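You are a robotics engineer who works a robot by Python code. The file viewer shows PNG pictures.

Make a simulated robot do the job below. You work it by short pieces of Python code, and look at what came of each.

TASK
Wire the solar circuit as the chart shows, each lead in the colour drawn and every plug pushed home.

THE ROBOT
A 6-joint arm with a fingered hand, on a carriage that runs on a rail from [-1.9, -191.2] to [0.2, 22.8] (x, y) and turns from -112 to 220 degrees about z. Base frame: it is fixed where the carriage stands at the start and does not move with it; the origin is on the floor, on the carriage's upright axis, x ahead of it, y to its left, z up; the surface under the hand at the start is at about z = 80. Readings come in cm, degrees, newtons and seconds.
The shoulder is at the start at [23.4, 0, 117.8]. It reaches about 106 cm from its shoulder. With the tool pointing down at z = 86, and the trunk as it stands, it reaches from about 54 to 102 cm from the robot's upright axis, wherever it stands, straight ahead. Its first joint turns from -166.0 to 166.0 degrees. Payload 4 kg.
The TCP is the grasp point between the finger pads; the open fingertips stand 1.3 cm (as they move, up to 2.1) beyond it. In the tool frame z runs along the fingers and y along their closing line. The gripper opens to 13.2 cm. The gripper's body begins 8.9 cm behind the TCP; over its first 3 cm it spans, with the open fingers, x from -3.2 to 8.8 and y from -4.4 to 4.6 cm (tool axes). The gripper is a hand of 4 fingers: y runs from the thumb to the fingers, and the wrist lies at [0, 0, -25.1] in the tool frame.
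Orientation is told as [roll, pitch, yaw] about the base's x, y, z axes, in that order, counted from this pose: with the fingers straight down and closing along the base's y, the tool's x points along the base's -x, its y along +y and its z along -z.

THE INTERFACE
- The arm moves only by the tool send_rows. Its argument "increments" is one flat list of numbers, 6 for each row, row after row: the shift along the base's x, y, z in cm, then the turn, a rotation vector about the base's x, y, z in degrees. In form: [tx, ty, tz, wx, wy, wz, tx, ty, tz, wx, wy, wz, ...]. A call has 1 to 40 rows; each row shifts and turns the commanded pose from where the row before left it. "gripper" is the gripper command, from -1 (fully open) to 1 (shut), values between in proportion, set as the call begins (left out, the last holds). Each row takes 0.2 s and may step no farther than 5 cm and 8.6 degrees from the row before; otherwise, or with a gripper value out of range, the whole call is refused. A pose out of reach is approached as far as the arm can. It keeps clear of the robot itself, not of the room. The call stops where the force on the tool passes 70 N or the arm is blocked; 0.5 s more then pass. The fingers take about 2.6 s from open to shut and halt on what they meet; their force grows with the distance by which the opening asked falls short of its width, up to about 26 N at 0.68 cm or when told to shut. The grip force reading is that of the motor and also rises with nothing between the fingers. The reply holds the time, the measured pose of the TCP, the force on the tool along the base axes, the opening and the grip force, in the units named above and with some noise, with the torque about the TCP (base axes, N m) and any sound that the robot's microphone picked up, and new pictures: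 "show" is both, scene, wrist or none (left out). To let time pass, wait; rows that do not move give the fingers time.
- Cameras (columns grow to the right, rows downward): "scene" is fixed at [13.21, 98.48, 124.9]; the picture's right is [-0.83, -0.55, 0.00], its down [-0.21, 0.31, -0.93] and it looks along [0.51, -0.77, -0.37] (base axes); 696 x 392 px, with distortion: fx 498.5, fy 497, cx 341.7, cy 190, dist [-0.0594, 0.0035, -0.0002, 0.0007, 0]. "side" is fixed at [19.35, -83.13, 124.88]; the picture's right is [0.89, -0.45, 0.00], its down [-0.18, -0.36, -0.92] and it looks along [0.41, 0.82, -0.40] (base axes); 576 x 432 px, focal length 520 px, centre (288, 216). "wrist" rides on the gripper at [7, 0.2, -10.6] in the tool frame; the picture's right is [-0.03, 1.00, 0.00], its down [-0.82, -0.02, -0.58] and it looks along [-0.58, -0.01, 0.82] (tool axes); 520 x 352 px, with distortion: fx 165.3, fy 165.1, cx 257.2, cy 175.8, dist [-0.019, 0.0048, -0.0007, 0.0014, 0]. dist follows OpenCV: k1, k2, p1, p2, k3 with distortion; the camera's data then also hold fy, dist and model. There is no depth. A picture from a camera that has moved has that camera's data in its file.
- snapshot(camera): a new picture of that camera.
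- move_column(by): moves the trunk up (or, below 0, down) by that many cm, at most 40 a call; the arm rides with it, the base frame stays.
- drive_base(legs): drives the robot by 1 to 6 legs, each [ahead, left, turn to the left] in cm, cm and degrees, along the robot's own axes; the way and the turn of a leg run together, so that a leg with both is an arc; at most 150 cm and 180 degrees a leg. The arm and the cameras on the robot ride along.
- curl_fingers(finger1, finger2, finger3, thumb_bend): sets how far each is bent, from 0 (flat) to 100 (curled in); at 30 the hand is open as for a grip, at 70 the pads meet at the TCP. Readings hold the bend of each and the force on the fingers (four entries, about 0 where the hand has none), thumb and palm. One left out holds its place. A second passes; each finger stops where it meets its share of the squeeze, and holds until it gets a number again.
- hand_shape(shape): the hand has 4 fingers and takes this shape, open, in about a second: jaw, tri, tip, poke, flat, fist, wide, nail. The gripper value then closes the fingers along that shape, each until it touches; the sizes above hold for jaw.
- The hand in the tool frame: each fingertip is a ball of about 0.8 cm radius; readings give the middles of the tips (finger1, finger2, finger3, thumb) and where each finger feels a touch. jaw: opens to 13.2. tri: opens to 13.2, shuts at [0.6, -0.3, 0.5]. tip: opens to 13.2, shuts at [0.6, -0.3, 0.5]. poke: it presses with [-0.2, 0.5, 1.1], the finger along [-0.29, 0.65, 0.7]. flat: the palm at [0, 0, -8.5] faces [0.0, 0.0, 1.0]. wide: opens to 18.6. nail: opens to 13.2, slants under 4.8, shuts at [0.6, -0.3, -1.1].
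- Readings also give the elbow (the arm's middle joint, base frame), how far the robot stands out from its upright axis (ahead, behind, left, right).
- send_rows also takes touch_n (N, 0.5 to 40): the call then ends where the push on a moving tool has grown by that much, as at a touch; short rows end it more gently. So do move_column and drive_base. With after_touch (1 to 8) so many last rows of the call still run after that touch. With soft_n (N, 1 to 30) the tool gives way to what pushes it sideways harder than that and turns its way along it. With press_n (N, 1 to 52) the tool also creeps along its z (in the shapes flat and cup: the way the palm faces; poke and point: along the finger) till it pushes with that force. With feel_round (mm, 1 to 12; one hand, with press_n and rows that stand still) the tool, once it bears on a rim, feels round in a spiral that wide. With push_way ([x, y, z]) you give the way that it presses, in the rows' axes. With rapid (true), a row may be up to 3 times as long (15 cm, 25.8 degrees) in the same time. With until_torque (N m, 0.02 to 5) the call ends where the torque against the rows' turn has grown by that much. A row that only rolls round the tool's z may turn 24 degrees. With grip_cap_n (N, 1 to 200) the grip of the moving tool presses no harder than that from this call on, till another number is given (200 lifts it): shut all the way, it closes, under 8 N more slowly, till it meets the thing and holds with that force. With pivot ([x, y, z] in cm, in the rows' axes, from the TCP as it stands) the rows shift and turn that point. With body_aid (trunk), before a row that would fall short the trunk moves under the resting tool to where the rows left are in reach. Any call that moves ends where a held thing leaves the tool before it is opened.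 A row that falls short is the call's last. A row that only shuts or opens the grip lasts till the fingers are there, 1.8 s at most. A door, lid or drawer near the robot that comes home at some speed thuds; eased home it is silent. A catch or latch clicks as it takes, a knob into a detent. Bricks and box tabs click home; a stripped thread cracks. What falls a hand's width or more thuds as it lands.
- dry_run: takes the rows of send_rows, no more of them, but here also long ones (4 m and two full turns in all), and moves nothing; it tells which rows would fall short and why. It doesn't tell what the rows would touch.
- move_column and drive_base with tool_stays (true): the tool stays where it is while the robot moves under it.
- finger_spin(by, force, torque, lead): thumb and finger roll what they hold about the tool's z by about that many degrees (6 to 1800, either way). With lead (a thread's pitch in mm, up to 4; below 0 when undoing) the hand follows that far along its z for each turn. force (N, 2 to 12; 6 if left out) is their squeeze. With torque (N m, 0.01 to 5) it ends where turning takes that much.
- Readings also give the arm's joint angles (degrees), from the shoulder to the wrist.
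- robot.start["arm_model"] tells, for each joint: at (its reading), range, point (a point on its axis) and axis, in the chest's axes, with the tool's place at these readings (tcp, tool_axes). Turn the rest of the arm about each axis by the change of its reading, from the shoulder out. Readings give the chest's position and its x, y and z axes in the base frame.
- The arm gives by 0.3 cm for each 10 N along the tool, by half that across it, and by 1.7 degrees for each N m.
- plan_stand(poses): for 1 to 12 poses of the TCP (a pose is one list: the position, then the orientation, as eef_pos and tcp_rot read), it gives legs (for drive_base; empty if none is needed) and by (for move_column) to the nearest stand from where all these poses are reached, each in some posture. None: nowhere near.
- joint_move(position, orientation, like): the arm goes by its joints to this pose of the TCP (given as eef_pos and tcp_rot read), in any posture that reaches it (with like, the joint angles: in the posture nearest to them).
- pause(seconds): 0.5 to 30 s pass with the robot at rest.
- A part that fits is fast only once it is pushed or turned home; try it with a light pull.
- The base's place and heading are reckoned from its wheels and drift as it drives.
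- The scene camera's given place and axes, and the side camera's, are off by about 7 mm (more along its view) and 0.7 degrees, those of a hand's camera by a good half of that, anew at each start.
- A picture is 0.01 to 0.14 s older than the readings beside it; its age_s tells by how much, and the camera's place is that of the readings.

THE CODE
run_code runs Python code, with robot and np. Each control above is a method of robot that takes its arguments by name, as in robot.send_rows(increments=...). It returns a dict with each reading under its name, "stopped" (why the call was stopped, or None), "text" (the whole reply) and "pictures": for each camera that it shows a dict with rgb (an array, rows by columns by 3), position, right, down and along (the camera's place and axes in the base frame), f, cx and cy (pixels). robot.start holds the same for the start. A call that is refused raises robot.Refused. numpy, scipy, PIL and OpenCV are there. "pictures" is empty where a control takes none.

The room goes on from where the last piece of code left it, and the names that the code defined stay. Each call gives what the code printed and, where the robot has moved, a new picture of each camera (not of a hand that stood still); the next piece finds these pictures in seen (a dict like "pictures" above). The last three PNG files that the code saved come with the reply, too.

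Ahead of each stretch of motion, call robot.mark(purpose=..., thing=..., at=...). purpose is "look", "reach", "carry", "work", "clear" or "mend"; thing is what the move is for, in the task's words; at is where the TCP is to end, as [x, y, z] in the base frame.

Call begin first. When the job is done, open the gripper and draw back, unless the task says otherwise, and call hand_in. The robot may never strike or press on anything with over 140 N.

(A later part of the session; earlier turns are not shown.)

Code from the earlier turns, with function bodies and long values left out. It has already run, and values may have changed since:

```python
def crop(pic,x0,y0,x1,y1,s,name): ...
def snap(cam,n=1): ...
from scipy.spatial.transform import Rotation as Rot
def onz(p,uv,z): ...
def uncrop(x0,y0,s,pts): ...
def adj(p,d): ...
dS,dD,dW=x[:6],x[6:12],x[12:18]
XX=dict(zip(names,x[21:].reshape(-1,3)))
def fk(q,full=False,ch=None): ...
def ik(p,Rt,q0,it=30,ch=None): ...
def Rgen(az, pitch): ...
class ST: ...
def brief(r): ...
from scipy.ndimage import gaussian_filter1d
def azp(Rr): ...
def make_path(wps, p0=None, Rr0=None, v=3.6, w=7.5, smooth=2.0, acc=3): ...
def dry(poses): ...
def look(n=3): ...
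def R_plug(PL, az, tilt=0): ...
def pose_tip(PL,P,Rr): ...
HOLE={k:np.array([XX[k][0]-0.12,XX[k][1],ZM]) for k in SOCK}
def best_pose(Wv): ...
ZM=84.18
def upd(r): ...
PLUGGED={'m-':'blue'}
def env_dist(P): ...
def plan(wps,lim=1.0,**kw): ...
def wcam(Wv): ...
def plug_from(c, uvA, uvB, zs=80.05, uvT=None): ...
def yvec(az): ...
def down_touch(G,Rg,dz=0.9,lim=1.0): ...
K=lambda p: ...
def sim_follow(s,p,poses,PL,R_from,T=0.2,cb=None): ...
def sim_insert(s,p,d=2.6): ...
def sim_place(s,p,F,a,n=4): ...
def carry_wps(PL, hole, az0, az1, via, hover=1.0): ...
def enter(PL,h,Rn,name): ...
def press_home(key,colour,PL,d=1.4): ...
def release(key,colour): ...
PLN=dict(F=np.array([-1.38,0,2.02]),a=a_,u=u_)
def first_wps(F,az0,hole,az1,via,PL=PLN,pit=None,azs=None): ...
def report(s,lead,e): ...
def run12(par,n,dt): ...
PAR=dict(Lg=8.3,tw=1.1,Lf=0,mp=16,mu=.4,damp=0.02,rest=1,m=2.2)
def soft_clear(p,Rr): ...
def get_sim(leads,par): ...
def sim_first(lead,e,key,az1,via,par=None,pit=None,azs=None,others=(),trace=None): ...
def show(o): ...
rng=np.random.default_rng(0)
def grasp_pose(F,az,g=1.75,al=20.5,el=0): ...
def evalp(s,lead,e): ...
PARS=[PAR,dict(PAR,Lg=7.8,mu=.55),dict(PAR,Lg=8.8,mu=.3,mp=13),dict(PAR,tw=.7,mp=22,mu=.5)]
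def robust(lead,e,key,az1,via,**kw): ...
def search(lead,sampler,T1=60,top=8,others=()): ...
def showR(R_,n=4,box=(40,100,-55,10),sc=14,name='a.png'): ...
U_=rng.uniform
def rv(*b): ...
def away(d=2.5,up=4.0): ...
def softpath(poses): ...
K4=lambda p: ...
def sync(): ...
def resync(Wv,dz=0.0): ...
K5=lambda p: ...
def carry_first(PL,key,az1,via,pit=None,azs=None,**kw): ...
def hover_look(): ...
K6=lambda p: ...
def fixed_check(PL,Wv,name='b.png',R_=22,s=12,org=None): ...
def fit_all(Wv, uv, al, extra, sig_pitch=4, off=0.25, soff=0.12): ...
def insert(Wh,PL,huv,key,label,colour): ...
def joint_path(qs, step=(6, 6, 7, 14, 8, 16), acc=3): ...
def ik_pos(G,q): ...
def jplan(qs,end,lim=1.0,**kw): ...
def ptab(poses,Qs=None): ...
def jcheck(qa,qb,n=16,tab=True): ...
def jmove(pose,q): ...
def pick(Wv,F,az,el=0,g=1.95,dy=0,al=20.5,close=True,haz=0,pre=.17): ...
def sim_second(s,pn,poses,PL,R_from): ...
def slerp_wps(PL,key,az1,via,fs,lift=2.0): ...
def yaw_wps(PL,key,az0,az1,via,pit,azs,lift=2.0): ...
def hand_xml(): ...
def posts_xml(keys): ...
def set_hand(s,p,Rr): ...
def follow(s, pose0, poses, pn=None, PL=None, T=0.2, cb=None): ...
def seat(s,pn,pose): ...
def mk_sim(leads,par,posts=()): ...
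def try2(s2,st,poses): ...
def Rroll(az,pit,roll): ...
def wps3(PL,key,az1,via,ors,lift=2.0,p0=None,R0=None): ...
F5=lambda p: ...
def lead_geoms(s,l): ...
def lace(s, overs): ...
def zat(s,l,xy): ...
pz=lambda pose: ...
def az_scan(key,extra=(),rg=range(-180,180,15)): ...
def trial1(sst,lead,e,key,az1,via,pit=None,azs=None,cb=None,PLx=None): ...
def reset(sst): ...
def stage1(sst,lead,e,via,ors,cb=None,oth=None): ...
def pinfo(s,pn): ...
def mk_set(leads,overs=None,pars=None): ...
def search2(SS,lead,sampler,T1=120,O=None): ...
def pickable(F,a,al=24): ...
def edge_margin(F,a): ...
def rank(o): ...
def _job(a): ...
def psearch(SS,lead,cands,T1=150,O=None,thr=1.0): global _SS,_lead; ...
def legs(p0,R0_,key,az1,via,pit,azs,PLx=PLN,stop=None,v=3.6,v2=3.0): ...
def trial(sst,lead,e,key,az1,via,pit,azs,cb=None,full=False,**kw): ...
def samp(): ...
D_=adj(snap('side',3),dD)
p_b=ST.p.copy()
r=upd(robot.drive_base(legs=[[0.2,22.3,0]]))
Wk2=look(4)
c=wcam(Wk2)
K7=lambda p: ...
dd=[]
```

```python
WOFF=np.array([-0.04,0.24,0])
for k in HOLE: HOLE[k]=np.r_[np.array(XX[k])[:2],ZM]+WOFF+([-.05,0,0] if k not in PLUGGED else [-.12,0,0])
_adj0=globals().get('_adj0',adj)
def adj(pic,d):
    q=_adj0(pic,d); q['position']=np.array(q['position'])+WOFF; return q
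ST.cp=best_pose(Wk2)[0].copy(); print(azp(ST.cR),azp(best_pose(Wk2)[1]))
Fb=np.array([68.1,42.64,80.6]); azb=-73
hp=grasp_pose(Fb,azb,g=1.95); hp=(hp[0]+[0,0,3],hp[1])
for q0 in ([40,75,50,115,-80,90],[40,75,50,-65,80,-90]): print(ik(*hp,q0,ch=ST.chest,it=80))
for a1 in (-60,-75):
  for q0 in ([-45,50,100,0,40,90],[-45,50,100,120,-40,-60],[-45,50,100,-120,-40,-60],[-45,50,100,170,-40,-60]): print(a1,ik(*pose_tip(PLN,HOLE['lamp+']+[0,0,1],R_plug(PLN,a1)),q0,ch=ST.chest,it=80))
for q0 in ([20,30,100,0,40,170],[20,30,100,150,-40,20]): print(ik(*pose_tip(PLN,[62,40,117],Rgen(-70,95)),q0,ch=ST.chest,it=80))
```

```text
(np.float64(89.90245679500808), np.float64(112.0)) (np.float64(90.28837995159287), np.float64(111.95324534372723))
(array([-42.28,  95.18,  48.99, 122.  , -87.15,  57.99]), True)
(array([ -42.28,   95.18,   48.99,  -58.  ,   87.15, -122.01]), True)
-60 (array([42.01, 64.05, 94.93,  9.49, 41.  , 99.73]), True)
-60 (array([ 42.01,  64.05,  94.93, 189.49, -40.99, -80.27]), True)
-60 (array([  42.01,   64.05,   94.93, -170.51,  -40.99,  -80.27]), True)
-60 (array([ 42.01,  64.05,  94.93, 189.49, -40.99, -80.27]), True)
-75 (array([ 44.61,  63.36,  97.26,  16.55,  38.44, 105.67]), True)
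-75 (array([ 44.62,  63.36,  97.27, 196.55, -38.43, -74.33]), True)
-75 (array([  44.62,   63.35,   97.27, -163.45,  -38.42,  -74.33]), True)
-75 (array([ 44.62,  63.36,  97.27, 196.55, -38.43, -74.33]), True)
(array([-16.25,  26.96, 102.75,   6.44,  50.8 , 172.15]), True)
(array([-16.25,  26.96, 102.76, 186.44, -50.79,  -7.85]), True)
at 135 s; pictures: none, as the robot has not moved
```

```python
PARS6=[PARS[2],PARS[0],dict(PAR,Lg=8.5,mu=.35,mp=20,tw=.9),PARS[1],dict(PAR,Lg=8.0,mu=.3,mp=14,tw=1.3),PARS[3]]
def hang_states(SS,lead,e,via,ors):
    out=[]
    for sst in SS:
        s,poses=stage1(sst,lead,e,via,ors); s.wait(2.0); out.append((s,s.state(),poses[-1]))
    return out
def path2(pose0,key,az1,via,azs,PLx=PLN,v=3.0,pit=None):
    Ri=R_plug(PLx,az1); pit=pit or [110]*len(via)
    wps=[pose_tip(PLx,x,Rgen(a,b)) for x,a,b in zip(via,azs,pit)]+[pose_tip(PLx,HOLE[key]+[0,0,3.0],Ri),pose_tip(PLx,HOLE[key]+[0,0,1.0],Ri)]
    return make_path(wps,*pose0,v=v)
def trial(sst,lead,e,key,az1,via,azs,cb=None,full=False,**kw):
    s=reset(sst[:2]); pn=lead+str(e); poses=path2(sst[2],key,az1,via,azs,**kw)
    follow(s,sst[2],poses,pn,cb=cb); s.wait(.4)
    if full: seat(s,pn,poses[-1])
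    else: set_hand(s,[0,0,200],np.eye(3)); sim_insert(s,pn)
    PLUGGED[key]='x'; o=evalp(s,lead,e); del PLUGGED[key]; o['n']=len(poses); return o
S6=mk_set(['bL'],pars=PARS6)
HB=hang_states(S6,'bL',0,[[66,46,100],[62,41,117]],[(-65,55),(-50,100)])
for h in HB: print(pinfo(h[0],'bL1'))
def samp():
    key=str(rng.choice(['snd-','lamp+']))
    az1=float(rng.choice([45,60,90,120,150,-210,-240,-270] if key=='snd-' else [15,90,120,150,180,-120,-150,-180,-210,-240])); x=U_(50,76)
    via=[rv((x-3,x+3),(12,30),(101,113)),rv(((x+48)/2-4,(x+48)/2+5),(-6,10),(90,101))]
    return dict(e=0,key=key,az1=az1,via=via,azs=[-50+(az1+50)*f for f in (.45,.85)])
OB3=psearch(HB,'bL',[samp() for _ in range(1500)],420); showR(OB3,8,(38,85,-35,45),13)
```

```text
bL1 [56.5 44.  91. ] az -56 el -84
bL1 [54.8 48.  89.2] az 114 el -86
bL1 [54.7 48.4 89.4] az 115 el -85
bL1 [51.9 51.4 89.6] az 128 el -77
bL1 [55.6 47.7 88.8] az 92 el -87
bL1 [52.2 51.5 90. ] az 127 el -78
913 tried; all good 25
0 2.85 {'e': 0, 'key': 'lamp+', 'az1': 120.0, 'via': [[52.9, 21.2, 107.4], [47.6, 2.2, 90.4]], 'azs': [26.5, 94.5]} 26
     F [49.31 10.71 84.63] az 117 el -0 clr (0.56, 'box9') soft 3.7 apex [61.92 -5.55 85.98]
     F [47.74 14.66 84.64] az 114 el 0 clr (1.74, 'box9') soft 7.2 apex [60.43 -1.23 85.04]
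     F [47.06 14.55 84.63] az 116 el 0 clr (2.04, 'box9') soft 7.4 apex [60.3  -0.9  85.32]
     F [47.05 14.8  84.69] az 115 el 0 clr (2.18, 'box9') soft 7.6 apex [59.57 -0.77 86.15]
     F [46.85 13.15 84.64] az 117 el -0 clr (2.05, 'box9') soft 6.3 apex [60.78 -1.46 84.34]
     F [49.03 13.49 84.64] az 97 el 0 clr (1.62, 'box9') soft 4.4 apex [52.22 -6.76 86.46]
1 2.79 {'e': 0, 'key': 'lamp+', 'az1': 180.0, 'via': [[54.1, 18.5, 108.2], [47.8, -1.7, 94.5]], 'azs': [53.5, 145.5]} 34
     F [53.05 15.02 84.65] az 104 el 0 clr (0.89, 'box9') soft 5.9 apex [61.   -4.35 84.81]
     F [52.35 15.72 84.67] az 102 el -0 clr (1.19, 'box9') soft 6.9 apex [61.02 -3.1  84.68]
     F [52.29 15.74 84.64] az 102 el -0 clr (1.19, 'box9') soft 6.9 apex [61.08 -2.95 84.75]
     F [51.64 15.83 84.66] az 104 el 0 clr (1.26, 'box9') soft 7.1 apex [60.8  -2.82 84.36]
     F [52.58 15.42 84.67] az 103 el 0 clr (1.04, 'box9') soft 6.5 apex [60.8  -3.77 84.41]
     F [51.08 15.31 84.64] az 108 el 0 clr (1.22, 'box9') soft 6.7 apex [61.1  -2.84 84.76]
2 2.76 {'e': 0, 'key': 'lamp+', 'az1': 150.0, 'via': [[50.5, 21.5, 106.7], [46.0, -2.6, 95.0]], 'azs': [40.0, 120.0]} 30
     F [48.77 13.02 84.66] az 118 el -0 clr (0.8, 'box9') soft 5.8 apex [61.8  -2.99 85.99]
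     F [48.16 15.08 84.63] az 112 el 0 clr (1.63, 'box9') soft 7.4 apex [60.48 -1.12 85.16]
     F [46.76 15.02 84.64] az 115 el 0 clr (2.39, 'box9') soft 7.9 apex [59.99 -0.36 85.52]
     F [47.47 17.45 84.65] az 108 el 0 clr (2.82, 'box9') soft 9.7 apex [58.59  0.89 85.98]
     F [47.64 13.7  84.63] az 115 el 0 clr (1.6, 'box9') soft 6.5 apex [60.87 -1.77 84.43]
     F [47.98 12.05 84.64] az 120 el -0 clr (1.02, 'box9') soft 5.4 apex [61.51 -3.42 86.05]
3 2.71 {'e': 0, 'key': 'lamp+', 'az1': 180.0, 'via': [[51.5, 13.9, 107.5], [54.0, 7.4, 94.9]], 'azs': [53.5, 145.5]} 35
     F [52.96 15.17 84.65] az 103 el 0 clr (0.9, 'box9') soft 6.2 apex [61.13 -3.97 84.97]
     F [50.75 14.07 84.67] az 111 el -0 clr (0.8, 'box9') soft 5.8 apex [61.44 -3.84 85.58]
     F [50.13 15.91 84.65] az 107 el 0 clr (1.35, 'box9') soft 7.5 apex [60.78 -1.69 85.23]
     F [48.05 15.83 84.68] az 115 el -0 clr (2.0, 'box9') soft 8.2 apex [60.7  -0.61 85.74]
     F [50.33 13.5  84.64] az 118 el 0 clr (0.84, 'box9') soft 6.0 apex [62.78 -3.4  85.89]
     F [48.46 15.76 84.62] az 113 el -0 clr (1.72, 'box9') soft 7.9 apex [60.48 -0.93 85.47]
4 2.71 {'e': 0, 'key': 'lamp+', 'az1': -180.0, 'via': [[55.4, 12.9, 105.9], [48.9, -4.1, 92.3]], 'azs': [-108.5, -160.5]} 24
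     F [51.13 14.63 84.68] az 109 el 0 clr (0.98, 'box9') soft 6.1 apex [61.17 -3.68 85.02]
     F [49.75 15.23 84.69] az 113 el 0 clr (1.39, 'box9') soft 7.1 apex [61.45 -2.06 85.48]
     F [52.09 13.39 84.64] az 50 el -0 clr (2.65, 'box9') soft 12.7 apex [37.09 -0.89 82.9 ]
     F [55.89 20.17 84.67] az 83 el -0 clr (1.74, 'box9') soft 10.3 apex [60.58  0.45 85.75]
     F [50.17 15.44 84.65] az 60 el 0 clr (4.27, 'box9') soft 11.5 apex [37.94 -1.01 81.6 ]
     F [56.27 20.81 84.65] az 83 el -0 clr (1.54, 'box9') soft 11.0 apex [59.91  0.9  86.26]
5 2.67 {'e': 0, 'key': 'lamp+', 'az1': -180.0, 'via': [[52.2, 23.4, 101.0], [47.1, 6.2, 91.3]], 'azs': [-108.5, -160.5]} 24
     F [46.69 11.68 84.68] az 127 el -0 clr (1.75, 'box9') soft 6.3 apex [61.67 -2.82 85.77]
     F [49.75 15.25 84.68] az 111 el -0 clr (1.31, 'box9') soft 7.1 apex [61.3  -2.07 85.05]
     F [51.78 16.32 84.68] az 103 el -0 clr (1.39, 'box9') soft 7.6 apex [61.27 -2.05 85.29]
     F [51.06 21.13 84.62] az 98 el 0 clr (2.63, 'box9') soft 11.8 apex [60.03  2.82 87.1 ]
     F [45.36 11.17 84.69] az 131 el 0 clr (2.52, 'box9') soft 6.9 apex [61.13 -2.61 84.83]
     F [49.94 20.71 84.63] az 73 el 0 clr (3.18, 'box8') soft 11.6 apex [39.86  2.94 83.24]
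6 2.54 {'e': 0, 'key': 'lamp+', 'az1': -180.0, 'via': [[51.2, 27.6, 106.5], [47.7, -4.0, 100.7]], 'azs': [-108.5, -160.5]} 26
     F [50.5  14.25 84.67] az 113 el 0 clr (0.96, 'box9') soft 6.1 apex [61.25 -3.68 85.18]
     F [51.61 16.08 84.66] az 102 el -0 clr (1.29, 'box9') soft 7.6 apex [61.12 -2.2  84.9 ]
     F [52.75 16.63 84.64] az 98 el 0 clr (1.3, 'box9') soft 7.9 apex [60.93 -2.17 85.14]
     F [51.57 17.77 84.64] az 99 el -0 clr (1.87, 'box9') soft 9.3 apex [59.76 -0.9  85.3 ]
     F [52.57 15.35 84.66] az 104 el -0 clr (1.07, 'box9') soft 6.4 apex [60.86 -3.84 84.5 ]
     F [51.6  17.88 84.62] az 100 el -1 clr (2.0, 'box9') soft 9.5 apex [59.74 -0.76 85.58]
7 2.43 {'e': 0, 'key': 'lamp+', 'az1': -210.0, 'via': [[54.0, 14.0, 106.0], [47.4, 4.9, 96.9]], 'azs': [-122.0, -186.0]} 27
     F [50.91 14.55 84.66] az 109 el 0 clr (0.9, 'box9') soft 6.1 apex [61.42 -3.17 85.36]
     F [54.29 14.63 84.64] az 100 el -5 clr (1.06, 'box9') soft 7.4 apex [61.32 -4.83 85.09]
     F [55.12 14.49 84.69] az 45 el 0 clr (0.51, 'box9') soft 14.1 apex [38.52  1.71 83.36]
     F [56.07 23.38 84.64] az 75 el -0 clr (0.51, 'box8') soft 13.1 apex [59.06  3.93 87.27]
     F [49.36 10.12 84.68] az 120 el 0 clr (0.49, 'box9') soft 3.7 apex [62.51 -5.91 86.4 ]
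     F [55.44 22.15 84.67] az 78 el -0 clr (1.86, 'box8') soft 11.8 apex [58.89  2.91 87.38]
at 135 s; pictures: a.png
```

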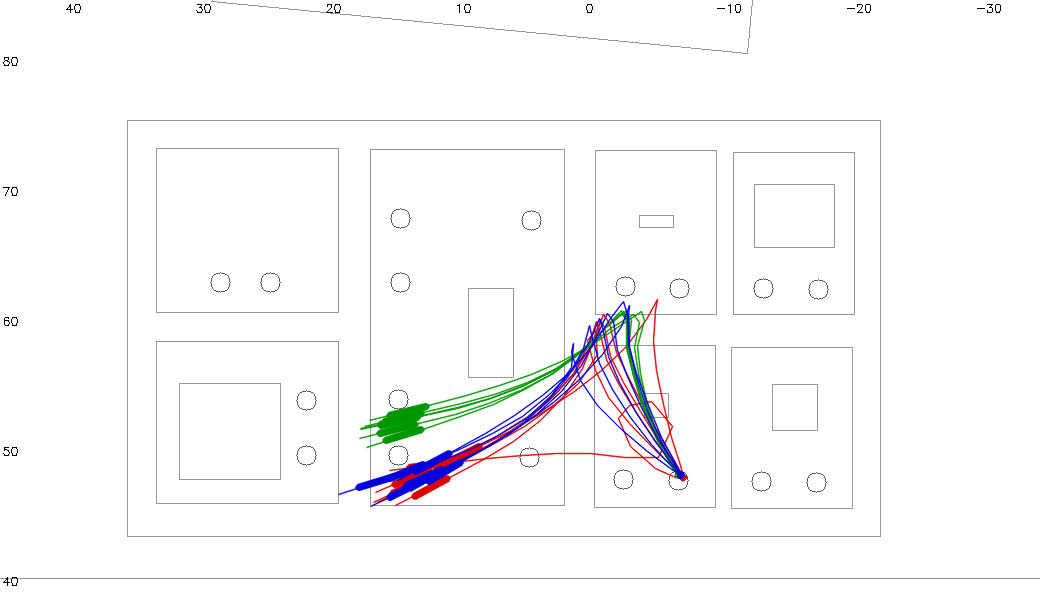

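```python
def ikall(pose,ch=None):
    ch=ST.chest if ch is None else ch; w=pose[0]-25.1*pose[1][:,2]-ch; a=-np.degrees(np.arctan2(w[1],w[0])); out=[]
    for q5,q6 in ((0,40),(120,40),(-120,40)):
        for q7 in (0,120,-120):
            q,ok=ik(*pose,[a,50,100,q5,q6,q7],ch=ch,it=60)
            if ok and q[2]>0:
                q[[3,5]]=(q[[3,5]]+180)%360-180; q2=q.copy(); q2[4]*=-1; q2[[3,5]]=(q2[[3,5]])%360-180
                return sorted([q,q2],key=lambda x:-x[4])
for az1 in (120,150,165,180,195): print(az1,[q.round(0).tolist() for q in ikall(pose_tip(PLN,HOLE['lamp+']+[0,0,1],R_plug(PLN,az1)))])
for P,o in (([66,46,100],(-65,55)),([66,46,100],(-40,55)),([62,41,117],(-50,100)),([62,41,117],(0,100)),([62,41,117],(30,100)),([54,18.5,108],(53,110)),([54,18.5,108],(90,110)),([48,-1.7,94.5],(145,110))): print(P,o,[q.round(0).tolist() for q in ikall(pose_tip(PLN,P,Rgen(*o)))])
print('second pick',[q.round(0).tolist() for q in ikall(grasp_pose(np.array([52,15.5,84.7]),103,al=24))])
print('snd-',[q.round(0).tolist() for q in ikall(pose_tip(PLN,HOLE['snd-']+[0,0,1],R_plug(PLN,90)))])
```

```text
120 [[32.0, 58.0, 129.0, -159.0, 27.0, 98.0], [32.0, 58.0, 129.0, 21.0, -27.0, -82.0]]
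150 [[40.0, 58.0, 131.0, 173.0, 29.0, 87.0], [40.0, 58.0, 131.0, -7.0, -29.0, -93.0]]
165 [[44.0, 58.0, 129.0, 158.0, 27.0, 82.0], [44.0, 58.0, 129.0, -22.0, -27.0, -98.0]]
180 [[48.0, 58.0, 127.0, 140.0, 24.0, 81.0], [48.0, 58.0, 127.0, -40.0, -24.0, -99.0]]
195 [[50.0, 58.0, 123.0, 118.0, 21.0, 87.0], [50.0, 58.0, 123.0, -62.0, -21.0, -93.0]]
[66, 46, 100] (-65, 55) [[-39.0, 54.0, 90.0, -43.0, 54.0, -134.0], [-39.0, 54.0, 90.0, 137.0, -54.0, 46.0]]
[66, 46, 100] (-40, 55) [[-39.0, 48.0, 105.0, -64.0, 39.0, -135.0], [-39.0, 48.0, 105.0, 116.0, -39.0, 45.0]]
[62, 41, 117] (-50, 100) [[-15.0, 30.0, 98.0, 11.0, 57.0, 149.0], [-15.0, 30.0, 98.0, -169.0, -57.0, -31.0]]
[62, 41, 117] (0, 100) [[-19.0, 34.0, 91.0, 4.0, 64.0, 107.0], [-19.0, 34.0, 91.0, -176.0, -64.0, -73.0]]
[62, 41, 117] (30, 100) [[-22.0, 34.0, 91.0, -2.0, 65.0, 82.0], [-22.0, 34.0, 91.0, 178.0, -65.0, -98.0]]
[54, 18.5, 108] (53, 110) [[-6.0, 32.0, 115.0, -20.0, 48.0, 58.0], [-6.0, 32.0, 115.0, 160.0, -48.0, -122.0]]
[54, 18.5, 108] (90, 110) [[-10.0, 27.0, 126.0, -35.0, 36.0, 40.0], [-10.0, 27.0, 126.0, 145.0, -36.0, -140.0]]
[48, -1.7, 94.5] (145, 110) [[31.0, 43.0, 141.0, -177.0, 24.0, 91.0], [31.0, 43.0, 141.0, 3.0, -24.0, -89.0]]
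second pick [[33.0, 82.0, 85.0, 41.0, 76.0, -80.0], [33.0, 82.0, 85.0, -139.0, -76.0, 100.0]]
snd- [[34.0, 59.0, 118.0, -116.0, 19.0, 82.0], [34.0, 59.0, 118.0, 64.0, -19.0, -98.0]]
at 135 s; pictures: none, as the robot has not moved
```

```python
def jway(q0,vias,end,qe,pre=None,slow=1.0):
    qs=[np.array(q0,float)]
    if pre is not None: qs.append(ik(*pre,qs[0],ch=ST.chest)[0])
    for G,w in vias: qs.append(ik_pos(np.array(G,float),np.r_[qs[-1][:3],w]))
    if end is not None:
        qe,_=ik(*end,qe,ch=ST.chest); qs+=[ik(end[0]+[0,0,2.5],end[1],qe,ch=ST.chest)[0],qe]
    poses,Qs=joint_path(qs,step=np.array((6,6,7,14,8,16))/slow); return poses,Qs
def hang_j(SS,lead,e,q_seed,vias,wait=2.0):
    out=[]
    for sst in SS:
        s=reset(sst); pn=lead+str(e); F,a=s.plug(pn); az0=np.degrees(np.arctan2(a[1],a[0])); p0,R0_=grasp_pose(F,az0)
        q0,_=ik(p0,R0_,q_seed,ch=ST.chest,it=80); poses,Qs=jway(q0,vias,None,None,pre=(p0+[0,0,2.2],R0_))
        s.hold(pn); follow(s,(p0+[0,0,.3],R0_),poses,pn); s.wait(wait); out.append((s,s.state(),poses[-1],Qs[-1]))
    return out,poses,Qs
qpick=np.array([-42,95,49,122,-87,58.])
for vias in ([([66,45,99],(108,-70,45)),([62,42,117],(75,-45,5))],[([66,45,99],(100,-70,45)),([62,42,119],(50,-35,10))],[([66,45,99],(118,-70,40)),([62,42,119],(100,-40,-20))]):
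    H_,poses,Qs=hang_j(S6[:3],'bL',0,qpick,vias); print(len(poses),np.round(azp(poses[-1][1])),'plug axis',(poses[-1][1]@PLN['a']).round(2),Qs[-1].round(0),[pinfo(h[0],'bL1') for h in H_])
```

```text
18 [26. 44.] plug axis [ 0.92  0.04 -0.39] [-41.  29. 129.  75. -45.   5.] ['bL1 [48.3 36.9 83.2] az -145 el -78', 'bL1 [52.6 41.1 81.6] az 150 el -88', 'bL1 [53.1 41.1 81.6] az 72 el -89']
19 [45. 47.] plug axis [ 0.85  0.31 -0.42] [-35.  22. 135.  50. -35.  10.] ['bL1 [49.7 36.5 84.9] az -161 el -81', 'bL1 [51.5 34.8 84.1] az -136 el -82', 'bL1 [52.1 34.7 84. ] az -128 el -82']
18 [28. 58.] plug axis [ 0.84 -0.04 -0.54] [-39.  26. 121. 100. -40. -20.] ['bL1 [50.4 42.3 85. ] az 157 el -85', 'bL1 [46.4 40.7 85.6] az -176 el -77', 'bL1 [47.3 40.8 85.3] az -175 el -79']
at 135 s; pictures: none, as the robot has not moved
```

```python
VB1=[([67,45,100],(108,-70,45)),([69,42,124],(70,-40,-5))]
HJ,poses,Qs=hang_j(S6,'bL',0,qpick,VB1); print(len(poses),Qs[-1].round(0),[pinfo(h[0],'bL1') for h in HJ])
def trial(sst,lead,e,key,az1,vias,qe,cb=None,full=False,slow=1.0):
    s=reset(sst[:2]); pn=lead+str(e); end=pose_tip(PLN,HOLE[key]+[0,0,1.0],R_plug(PLN,az1))
    poses,Qs=jway(sst[3],vias,end,qe,slow=slow)
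    follow(s,sst[2],poses,pn,cb=cb); s.wait(.4)
    if full: seat(s,pn,poses[-1])
    else: set_hand(s,[0,0,200],np.eye(3)); sim_insert(s,pn)
    PLUGGED[key]='x'; o=evalp(s,lead,e); del PLUGGED[key]; o['n']=len(poses); return o
def samp():
    az1=float(rng.choice([150,165,180])); qe={150:[40,58,131,-7,-29,-93],165:[44,58,129,-22,-27,-98],180:[48,58,127,-40,-24,-99]}[az1]
    w0=np.array(VB1[-1][1]); w1=np.array(qe[3:]); f1=U_(.4,.9); f2=U_(.85,1)
    return dict(e=0,key='lamp+',az1=az1,qe=qe,vias=[(rv((50,66),(10,26),(106,118)),((w0+(w1-w0)*f1)).round(0).tolist()),(rv((46,55),(-6,8),(94,103)),((w0+(w1-w0)*f2)).round(0).tolist())])
OB4=psearch(HJ,'bL',[samp() for _ in range(1500)],420); showR(OB4,6,(38,85,-35,45),13)
```

```text
18 [-35.  24. 122.  70. -40.  -5.] ['bL1 [56.2 42.6 89.3] az 151 el -80', 'bL1 [56.9 43.8 88.7] az 137 el -80', 'bL1 [58.3 43.8 88.4] az 124 el -82', 'bL1 [58.9 43.6 87.8] az 118 el -82', 'bL1 [57.2 44.8 88.6] az 128 el -79', 'bL1 [59.5 43.9 87.9] az 113 el -83']
1044 tried; all good 2
0 1.85 {'e': 0, 'key': 'lamp+', 'az1': 180.0, 'qe': [48, 58, 127, -40, -24, -99], 'vias': [([62.0, 12.7, 108.3], [13.0, -32.0, -54.0]), ([54.6, 0.1, 94.1], [-39.0, -24.0, -99.0])]} 25
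     F [47.64 -2.73 84.67] az 80 el -0 clr (0.52, 'plug lamp+') soft 0.3 apex [ 47.01 -22.31  86.24]
     F [57.48 18.46 84.46] az 76 el -5 clr (1.97, 'box9') soft 10.7 apex [60.06 -1.07 85.5 ]
     F [58.15 18.1  84.51] az 73 el -4 clr (1.75, 'box9') soft 10.2 apex [59.81 -1.43 85.25]
     F [71.42  8.6  84.64] az 25 el 0 clr (1.14, 'box9') soft 12.2 apex [55.43 -0.12 82.01]
     F [62.   15.66 84.64] az 80 el -6 clr (1.63, 'box9') soft 9.0 apex [63.14 -5.26 85.54]
     F [61.03 17.13 84.65] az 54 el 0 clr (0.72, 'box9') soft 10.8 apex [56.43 -0.8  84.45]
1 1.84 {'e': 0, 'key': 'lamp+', 'az1': 180.0, 'qe': [48, 58, 127, -40, -24, -99], 'vias': [([63.3, 12.0, 107.1], [23.0, -33.0, -45.0]), ([48.9, -3.3, 99.3], [-27.0, -26.0, -88.0])]} 23
     F [48.9  18.9  84.55] az 107 el 2 clr (2.49, 'box9') soft 10.5 apex [60.09  1.87 86.3 ]
     F [56.25 13.23 84.65] az 96 el -10 clr (0.52, 'box9') soft 8.1 apex [62.89 -6.53 85.75]
     F [57.56 18.91 84.51] az 75 el 2 clr (1.59, 'box9') soft 9.2 apex [59.93 -0.5  86.07]
     F [59.21 15.6  84.68] az 89 el -6 clr (1.28, 'box9') soft 8.2 apex [62.41 -5.15 85.89]
     F [49.74  9.9  84.64] az 125 el 0 clr (0.28, 'box9') soft 4.4 apex [63.28 -6.14 85.82]
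     F [58.09 20.87 84.63] az 72 el 0 clr (2.04, 'box9') soft 11.3 apex [58.78  1.29 86.23]
2 -0.35 {'e': 0, 'key': 'lamp+', 'az1': 180.0, 'qe': [48, 58, 127, -40, -24, -99], 'vias': [([61.5, 25.8, 106.8], [3.0, -30.0, -62.0]), ([49.3, -3.7, 102.5], [-38.0, -24.0, -97.0])]} 29
     F [55.62 13.05 84.66] az 104 el -10 clr (0.7, 'box9') soft 8.1 apex [63.32 -6.39 85.82]
     F [62.4  14.78 84.64] az 74 el -7 clr (1.34, 'box9') soft 9.5 apex [60.62 -5.51 82.4 ]
     F [65.79 13.5  84.64] az 65 el -7 clr (1.3, 'box9') soft 9.4 apex [60.62 -6.29 82.47]
     F [61.08 16.86 84.62] az 75 el -5 clr (1.39, 'box9') soft 10.5 apex [60.62 -3.58 83.58]
     F [59.72 12.66 84.87] az 85 el -8 clr (-0.13, 'box9') soft 7.3 apex [60.62 -8.   82.6 ]
3 -1.82 {'e': 0, 'key': 'lamp+', 'az1': 165.0, 'qe': [44, 58, 129, -22, -27, -98], 'vias': [([61.8, 25.6, 114.1], [-9.0, -29.0, -85.0]), ([54.2, 0.7, 94.6], [-21.0, -27.0, -97.0])]} 32
     F [53.75  5.63 84.73] az 30 el 1 clr (3.02, 'box9') soft 13.9 apex [34.99 -3.33 84.29]
     F [55.22  9.18 84.69] az 34 el 0 clr (0.31, 'box9') soft 14.6 apex [36.46  0.14 84.52]
     F [60.16 12.6  84.75] az 84 el -10 clr (-0.21, 'box9') soft 7.9 apex [60.62 -7.98 82.69]
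4 -1.96 {'e': 0, 'key': 'lamp+', 'az1': 180.0, 'qe': [48, 58, 127, -40, -24, -99], 'vias': [([61.8, 24.7, 109.1], [4.0, -30.0, -61.0]), ([51.4, -4.4, 101.3], [-34.0, -25.0, -94.0])]} 29
     F [52.25 12.49 84.63] az 114 el 0 clr (0.2, 'box9') soft 4.5 apex [63.24 -5.36 85.94]
     F [62.31 14.93 84.64] az 76 el -7 clr (1.47, 'box9') soft 9.2 apex [62.98 -5.85 85.66]
     F [54.02 18.93 84.33] az 93 el -2 clr (-0.36, 'box3') soft 10.4 apex [60.88 -0.37 85.95]
5 -2.22 {'e': 0, 'key': 'lamp+', 'az1': 180.0, 'qe': [48, 58, 127, -40, -24, -99], 'vias': [([65.0, 14.5, 110.4], [17.0, -32.0, -50.0]), ([55.0, 5.8, 95.2], [-27.0, -26.0, -88.0])]} 25
     F [52.71  5.32 84.84] az 33 el 4 clr (3.14, 'plug lamp+') soft 13.2 apex [34.71 -5.08 84.14]
     F [57.64 18.22 84.53] az 76 el -4 clr (1.7, 'box9') soft 10.0 apex [59.91 -1.42 85.19]
     F [57.45 18.9  84.54] az 74 el 2 clr (1.59, 'box9') soft 9.2 apex [59.06 -0.62 85.56]
     F [59.78 19.29 83.61] az 75 el -15 clr (-0.64, 'box3') soft 15.7 apex [59.2  -0.69 85.38]
at 135 s; pictures: a.png
```

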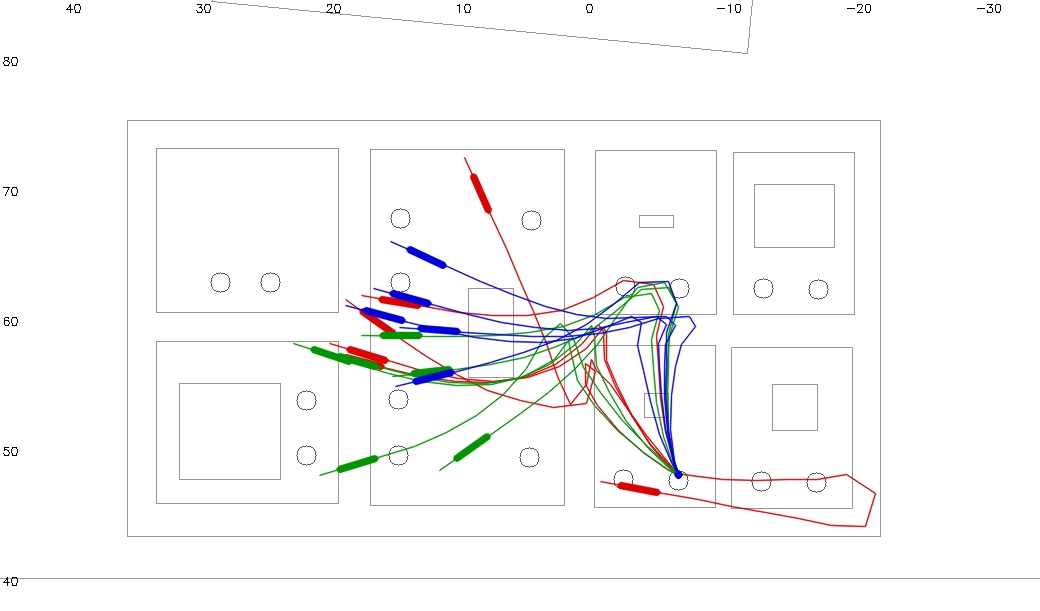

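```python
def joint_path(qs,step=(6,6,7,14,8,16),acc=3,v=3.6,w=7.5,n=160):
    qs=np.array(qs,float); step=np.array(step,float); P0=np.array([fk(q,ch=ST.chest)[0] for q in qs])
    d=np.maximum((np.abs(np.diff(qs,axis=0))/step).max(1),np.linalg.norm(np.diff(P0,axis=0),axis=1)/v); s_=np.r_[0,np.cumsum(d)]; u=np.linspace(0,s_[-1],n); m=n-1
    Q=np.c_[[np.interp(u,s_,qs[:,k]) for k in range(6)]].T
    if len(qs)>2:
        Ae=np.r_[2*Q[0]-Q[m:0:-1],Q,2*Q[-1]-Q[-2:-m-2:-1]]; Q=gaussian_filter1d(Ae,0.6/(u[1]-u[0]),axis=0,mode='nearest')[m:m+n]
    PR=[fk(q,ch=ST.chest) for q in Q]; P=np.array([a[0] for a in PR]); Rs=Rot.from_matrix(np.array([a[1] for a in PR]))
    ds=np.max([np.linalg.norm(np.diff(P,axis=0),axis=1)/v,np.degrees((Rs[1:]*Rs[:-1].inv()).magnitude())/w,np.abs(np.diff(Q,axis=0)/step).max(1)],axis=0)
    s2=np.r_[0,np.cumsum(ds)]; L=s2[-1]; N=int(np.ceil(L))
    while True:
        sp=np.minimum(1,np.minimum(np.arange(1,N+1),np.arange(N,0,-1))/acc)
        if sp.sum()>=L: break
        N+=1
    t=np.cumsum(sp)/sp.sum()*L; Qn=np.c_[[np.interp(t,s2,Q[:,k]) for k in range(6)]].T
    return [fk(q,ch=ST.chest) for q in Qn],np.r_[[qs[0]],Qn]
def jway(q0,vias,end,qe,pre=None,**kw):
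    qs=[np.array(q0,float)]
    if pre is not None: qs.append(ik(*pre,qs[0],ch=ST.chest)[0])
    for G,w in vias: qs.append(ik_pos(np.array(G,float),np.r_[qs[-1][:3],w]))
    if end is not None:
        qe,_=ik(*end,qe,ch=ST.chest,it=60); qs+=[ik(end[0]+[0,0,2.5],end[1],qe,ch=ST.chest)[0],qe]
    return joint_path(qs,**kw)
def trial(sst,lead,e,key,az1,vias,qe,cb=None,full=False,**kw):
    s=reset(sst[:2]); pn=lead+str(e); end=pose_tip(PLN,HOLE[key]+[0,0,1.0],R_plug(PLN,az1))
    poses,Qs=jway(sst[3],vias,end,qe,**kw)
    follow(s,sst[2],poses,pn,cb=cb); s.wait(.4)
    if full: seat(s,pn,poses[-1])
    else: set_hand(s,[0,0,200],np.eye(3)); sim_insert(s,pn)
    PLUGGED[key]='x'; o=evalp(s,lead,e); del PLUGGED[key]; o['n']=len(poses); return o
qpick=np.array([-42,95,49,-58,87,-122.])
VB1=[([66,46,101],(-40,60,-135)),([62,41,120],(10,48,-160))]
HJ,poses,Qs=hang_j(S6,'bL',0,qpick,VB1); print(len(poses),Qs[-1].round(0),np.round(azp(poses[-1][1])),[pinfo(h[0],'bL1') for h in HJ])
def samp():
    az1=float(rng.choice([165,180,195])); qe={195:[50,58,123,-62,-21,-93],165:[44,58,129,-22,-27,-98],180:[48,58,127,-40,-24,-99]}[az1]
    a=U_(-15,25); b=U_(-45,-5)
    return dict(e=0,key='lamp+',az1=az1,qe=qe,v=round(U_(2,3),1),vias=[(rv((48,60),(12,30),(104,116)),np.round([a,U_(10,45),U_(-165,-130)-a]).tolist()),(rv((45,54),(-6,8),(94,104)),np.round([b,U_(-22,5),U_(-155,-125)-b]).tolist())])
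OB4=psearch(HJ,'bL',[samp() for _ in range(1500)],420); showR(OB4,6,(38,85,-35,45),13)
```

```text
17 [ -16.   26.  106.   10.   48. -160.] [-101.   97.] ['bL1 [62.5 45.7 90.3] az -81 el -82', 'bL1 [61.9 52.4 89.4] az 96 el -83', 'bL1 [61.5 52.8 89.6] az 101 el -82', 'bL1 [61.3 55.6 89.6] az 98 el -76', 'bL1 [63.  51.9 88.8] az 74 el -84', 'bL1 [61.1 55.3 89.8] az 101 el -76']
669 tried; all good 25
0 2.57 {'e': 0, 'key': 'lamp+', 'az1': 165.0, 'qe': [44, 58, 129, -22, -27, -98], 'v': 2.5, 'vias': [([50.5, 20.2, 107.2], [0.0, 15.0, -165.0]), ([48.7, 3.8, 103.7], [-36.0, -9.0, -110.0])]} 28
     F [47.85 13.29 84.65] az 119 el 0 clr (1.32, 'box9') soft 6.3 apex [61.27 -2.4  85.  ]
     F [50.46 14.78 84.65] az 57 el 0 clr (3.95, 'box9') soft 11.9 apex [37.51 -1.35 82.03]
     F [53.08 14.95 84.65] az 51 el 0 clr (1.98, 'box9') soft 12.8 apex [38.13  0.54 82.9 ]
     F [56.48 20.1  84.67] az 84 el -0 clr (1.37, 'box9') soft 10.6 apex [60.96  0.25 85.9 ]
     F [51.91 13.44 84.64] az 112 el 0 clr (0.62, 'box9') soft 5.1 apex [62.95 -4.34 86.01]
     F [55.56 22.65 84.65] az 79 el -0 clr (1.4, 'box8') soft 12.3 apex [59.09  3.21 87.44]
1 2.54 {'e': 0, 'key': 'lamp+', 'az1': 180.0, 'qe': [48, 58, 127, -40, -24, -99], 'v': 2.8, 'vias': [([55.0, 28.9, 113.1], [-7.0, 12.0, -146.0]), ([49.0, 5.5, 103.4], [-29.0, -19.0, -115.0])]} 24
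     F [49.46 11.04 84.64] az 124 el 0 clr (0.37, 'box9') soft 5.1 apex [63.15 -4.81 85.97]
     F [49.09 17.06 84.67] az 66 el 1 clr (4.84, 'box9') soft 10.9 apex [38.16 -0.26 81.99]
     F [50.85 14.92 84.64] az 57 el 0 clr (3.63, 'box9') soft 11.8 apex [37.18 -0.55 83.05]
     F [49.97 20.22 84.64] az 77 el -0 clr (3.8, 'box8') soft 10.4 apex [40.02  2.76 83.03]
     F [47.74 13.35 84.68] az 119 el 0 clr (1.42, 'box9') soft 6.4 apex [60.88 -2.92 84.49]
     F [53.4  16.92 84.64] az 61 el 0 clr (1.55, 'box9') soft 10.5 apex [39.36  2.26 83.81]
2 2.50 {'e': 0, 'key': 'lamp+', 'az1': 180.0, 'qe': [48, 58, 127, -40, -24, -99], 'v': 3.0, 'vias': [([53.0, 28.3, 111.7], [17.0, 10.0, -181.0]), ([51.4, -3.4, 95.1], [-38.0, -6.0, -101.0])]} 23
     F [47.33  8.84 84.64] az 134 el 0 clr (1.07, 'box9') soft 5.8 apex [63.17 -4.83 85.99]
     F [50.66 15.77 84.69] az 109 el 0 clr (1.41, 'box9') soft 7.2 apex [61.35 -2.19 85.26]
     F [50.32 14.71 84.64] az 57 el 0 clr (4.06, 'box9') soft 12.0 apex [37.51 -1.43 81.93]
     F [51.95 21.04 84.64] az 69 el -0 clr (2.57, 'box8') soft 12.2 apex [40.47  4.07 83.81]
     F [49.88 13.88 84.64] az 118 el 0 clr (1.09, 'box9') soft 6.5 apex [62.6  -2.8  85.91]
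     F [50.62 18.92 84.47] az 78 el 1 clr (3.06, 'box9') soft 8.7 apex [39.16  2.52 83.9 ]
3 2.39 {'e': 0, 'key': 'lamp+', 'az1': 165.0, 'qe': [44, 58, 129, -22, -27, -98], 'v': 2.1, 'vias': [([48.6, 27.3, 104.3], [9.0, 35.0, -172.0]), ([47.2, 2.0, 101.7], [-16.0, -7.0, -133.0])]} 34
     F [49.04  9.64 84.65] az 120 el -0 clr (0.63, 'box9') soft 3.3 apex [61.74 -6.98 85.79]
     F [51.3  15.1  84.65] az 108 el 0 clr (1.13, 'box9') soft 6.5 apex [61.18 -3.08 84.9 ]
     F [52.2  14.06 84.68] az 107 el -0 clr (0.69, 'box9') soft 5.4 apex [62.36 -3.96 86.27]
     F [50.47 20.4  84.64] az 70 el -0 clr (3.26, 'box8') soft 12.0 apex [40.    2.68 82.63]
     F [52.19 15.39 84.65] az 103 el 0 clr (1.04, 'box9') soft 6.6 apex [61.02 -3.35 84.68]
     F [50.02 15.21 84.64] az 109 el 0 clr (1.23, 'box9') soft 6.9 apex [60.98 -2.2  84.94]
4 2.36 {'e': 0, 'key': 'lamp+', 'az1': 195.0, 'qe': [50, 58, 123, -62, -21, -93], 'v': 3.0, 'vias': [([50.7, 27.3, 115.5], [-1.0, 42.0, -135.0]), ([51.7, -1.4, 99.6], [-42.0, 3.0, -102.0])]} 24
     F [54.77 17.77 84.53] az 95 el -6 clr (2.29, 'box9') soft 10.5 apex [61.8  -1.73 85.16]
     F [50.42 14.86 84.68] az 112 el -0 clr (1.28, 'box9') soft 6.6 apex [61.06 -3.23 84.86]
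     F [55.81 19.67 84.65] az 86 el -1 clr (1.65, 'box9') soft 10.7 apex [61.04 -0.2  85.72]
     F [55.87 21.82 84.64] az 81 el 0 clr (2.04, 'box9') soft 11.6 apex [60.31  2.06 86.66]
     F [57.16 15.38 84.64] az 96 el -7 clr (1.36, 'box9') soft 8.2 apex [63.04 -4.81 85.47]
     F [57.12 17.79 84.5 ] az 91 el -7 clr (2.24, 'box9') soft 10.5 apex [60.89 -2.65 84.53]
5 2.34 {'e': 0, 'key': 'lamp+', 'az1': 180.0, 'qe': [48, 58, 127, -40, -24, -99], 'v': 2.6, 'vias': [([55.6, 27.3, 114.6], [15.0, 16.0, -179.0]), ([48.6, 0.6, 98.9], [-25.0, -19.0, -124.0])]} 26
     F [48.14 14.17 84.66] az 117 el 0 clr (1.41, 'box9') soft 6.9 apex [61.44 -1.81 85.3 ]
     F [49.36 16.73 84.69] az 109 el 0 clr (1.91, 'box9') soft 8.4 apex [60.85 -0.38 86.03]
     F [49.43 15.8  84.69] az 63 el 1 clr (4.87, 'box9') soft 11.2 apex [37.22 -0.8  82.71]
     F [50.7  20.24 84.65] az 76 el 0 clr (3.67, 'box8') soft 10.4 apex [40.36  3.05 83.34]
     F [50.88 18.91 84.41] az 104 el -3 clr (2.04, 'box9') soft 10.7 apex [60.88  0.76 85.98]
     F [53.42 16.94 84.64] az 61 el 0 clr (1.56, 'box9') soft 10.6 apex [39.36  2.3  83.83]
at 135 s; pictures: a.png
```

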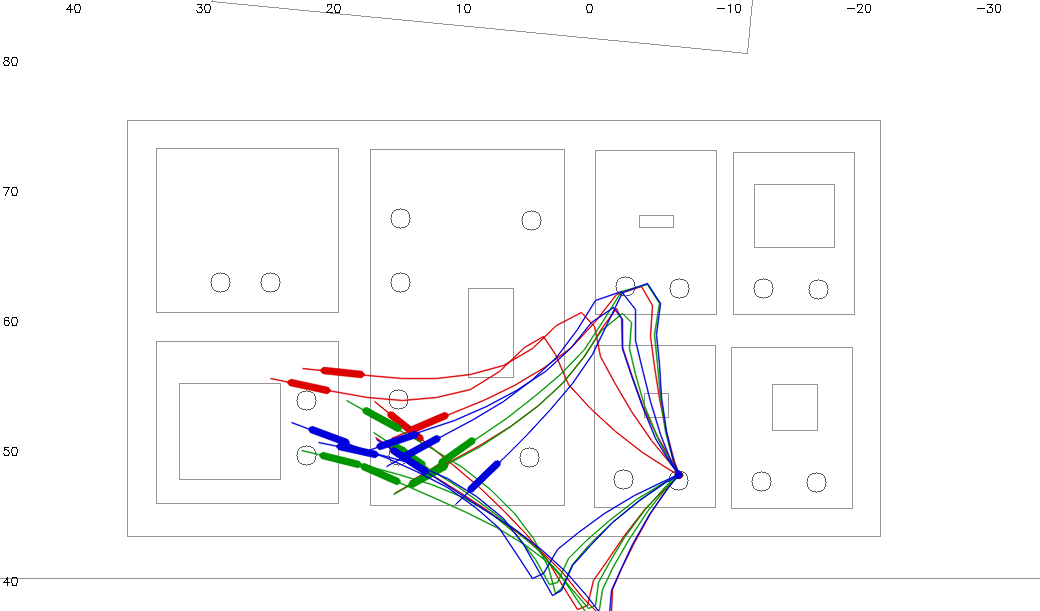

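```python
qh,_=ik(*hp,qpick,ch=ST.chest); print(qh)
qm=ik_pos(np.array([66,30,100.]),ST.q*.45+qh*.55); qn=ik(hp[0]+[0,0,4],hp[1],qh,ch=ST.chest)[0]
poses,Qs=jplan([ST.q,qm,qn,qh],hp); ptab(poses,Qs); dry(poses);
```

```text
[ -42.28   95.18   48.99  -58.     87.15 -122.01]
rows 35 margin [121.72  22.82  36.5   31.4   27.85  32.  ] end err [-0. -0.  0.]
close: []
soft [28, 28, 29, 30, 32, 34, 35, 37, 39, 40, 41, 42, 42, 43, 43, 43, 44, 44, 45, 46, 47, 48, 49, 50, 51, 51, 52, 53, 55, 56, 57, 59, 61, 61, 61]
0 [ 63.86   7.95 100.58] [ 92. 112.] roll 1 [   3.   47.  110.  130.  -29. -140.]
1 [ 65.68   8.3  100.65] [ 97. 112.] roll 3 [   3.   47.  110.  126.  -26. -139.]
2 [ 68.26   9.18 100.8 ] [104. 112.] roll 6 [   2.   47.  110.  120.  -22. -139.]
3 [ 70.59  10.44 100.97] [111. 112.] roll 8 [   2.   47.  109.  113.  -18. -138.]
4 [ 72.61  12.05 101.15] [118. 112.] roll 10 [   2.   47.  109.  107.  -14. -138.]
5 [ 74.26  13.93 101.31] [125. 112.] roll 12 [   2.   47.  109.  100.  -10. -137.]
6 [ 75.49  16.01 101.43] [133. 112.] roll 14 [   1.   47.  108.   94.   -6. -136.]
7 [ 76.27  18.22 101.5 ] [140. 111.] roll 15 [   1.   47.  108.   87.   -2. -136.]
8 [ 76.59  20.46 101.5 ] [147. 111.] roll 15 [   1.   47.  108.   80.    2. -135.]
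9 [ 76.45  22.65 101.44] [154. 109.] roll 16 [   1.   47.  107.   74.    6. -134.]
10 [ 75.86  24.69 101.31] [161. 108.] roll 16 [   0.   47.  107.   67.   10. -134.]
11 [ 74.86  26.51 101.12] [168. 106.] roll 17 [   0.   47.  107.   60.   14. -133.]
12 [ 73.5   28.02 100.88] [174. 104.] roll 17 [  -0.   47.  106.   54.   18. -133.]
13 [ 71.84  29.17 100.62] [-179.  101.] roll 16 [  -0.   47.  106.   47.   22. -132.]
14 [ 69.98  29.96 100.33] [-173.   98.] roll 16 [  -1.   47.  106.   40.   26. -131.]
15 [68.14 30.55 99.91] [-167.   95.] roll 16 [  -1.   48.  105.   34.   30. -131.]
16 [66.6  31.28 99.21] [-161.   91.] roll 16 [  -2.   49.  103.   28.   34. -130.]
17 [65.43 32.27 98.17] [-156.   88.] roll 15 [  -4.   51.  101.   22.   38. -130.]
18 [64.5  33.37 96.91] [-150.   85.] roll 15 [  -6.   53.   99.   17.   41. -129.]
19 [63.71 34.39 95.56] [-144.   81.] roll 14 [  -9.   55.   96.   12.   44. -128.]
20 [63.02 35.22 94.23] [-138.   77.] roll 14 [ -11.   58.   93.    7.   47. -128.]
21 [62.46 35.85 92.95] [-132.   74.] roll 13 [ -14.   60.   90.    2.   50. -127.]
22 [62.05 36.3  91.76] [-127.   70.] roll 12 [ -16.   63.   87.   -3.   53. -127.]
23 [61.83 36.62 90.68] [-121.   66.] roll 11 [ -19.   65.   84.   -8.   56. -126.]
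24 [61.82 36.88 89.72] [-116.   61.] roll 11 [ -21.   68.   81.  -14.   59. -126.]
25 [62.03 37.14 88.89] [-111.   57.] roll 10 [ -23.   70.   79.  -19.   63. -125.]
26 [62.44 37.46 88.22] [-106.   52.] roll 9 [ -26.   73.   76.  -24.   66. -125.]
27 [63.04 37.9  87.7 ] [-101.   48.] roll 8 [ -28.   75.   73.  -29.   69. -124.]
28 [63.79 38.52 87.35] [-96.  43.] roll 6 [ -31.   78.   70.  -35.   72. -123.]
29 [64.65 39.37 87.17] [-91.  38.] roll 5 [ -34.   80.   67.  -40.   75. -123.]
30 [65.55 40.48 87.13] [-86.  33.] roll 4 [ -36.   83.   64.  -45.   79. -122.]
31 [66.44 41.89 87.12] [-80.  28.] roll 2 [ -39.   86.   60.  -50.   82. -122.]
32 [67.26 43.62 86.61] [-75.  23.] roll 1 [ -41.   89.   56.  -55.   85. -122.]
33 [67.53 44.42 84.94] [-73.  21.] roll 0 [ -42.   93.   51.  -58.   87. -122.]
34 [67.53 44.5  83.82] [-73.  21.] roll 0 [ -42.   95.   49.  -58.   87. -122.]
dry: every row is in reach
fingertips at the last pose, as now bent (base frame): [[65.7, 44.4, 87.8], [65.9, 43.8, 83.8], [69.3, 45.0, 83.8], [69.4, 45.3, 87.7]]
at 135 s; pictures: scene, wrist, side
```

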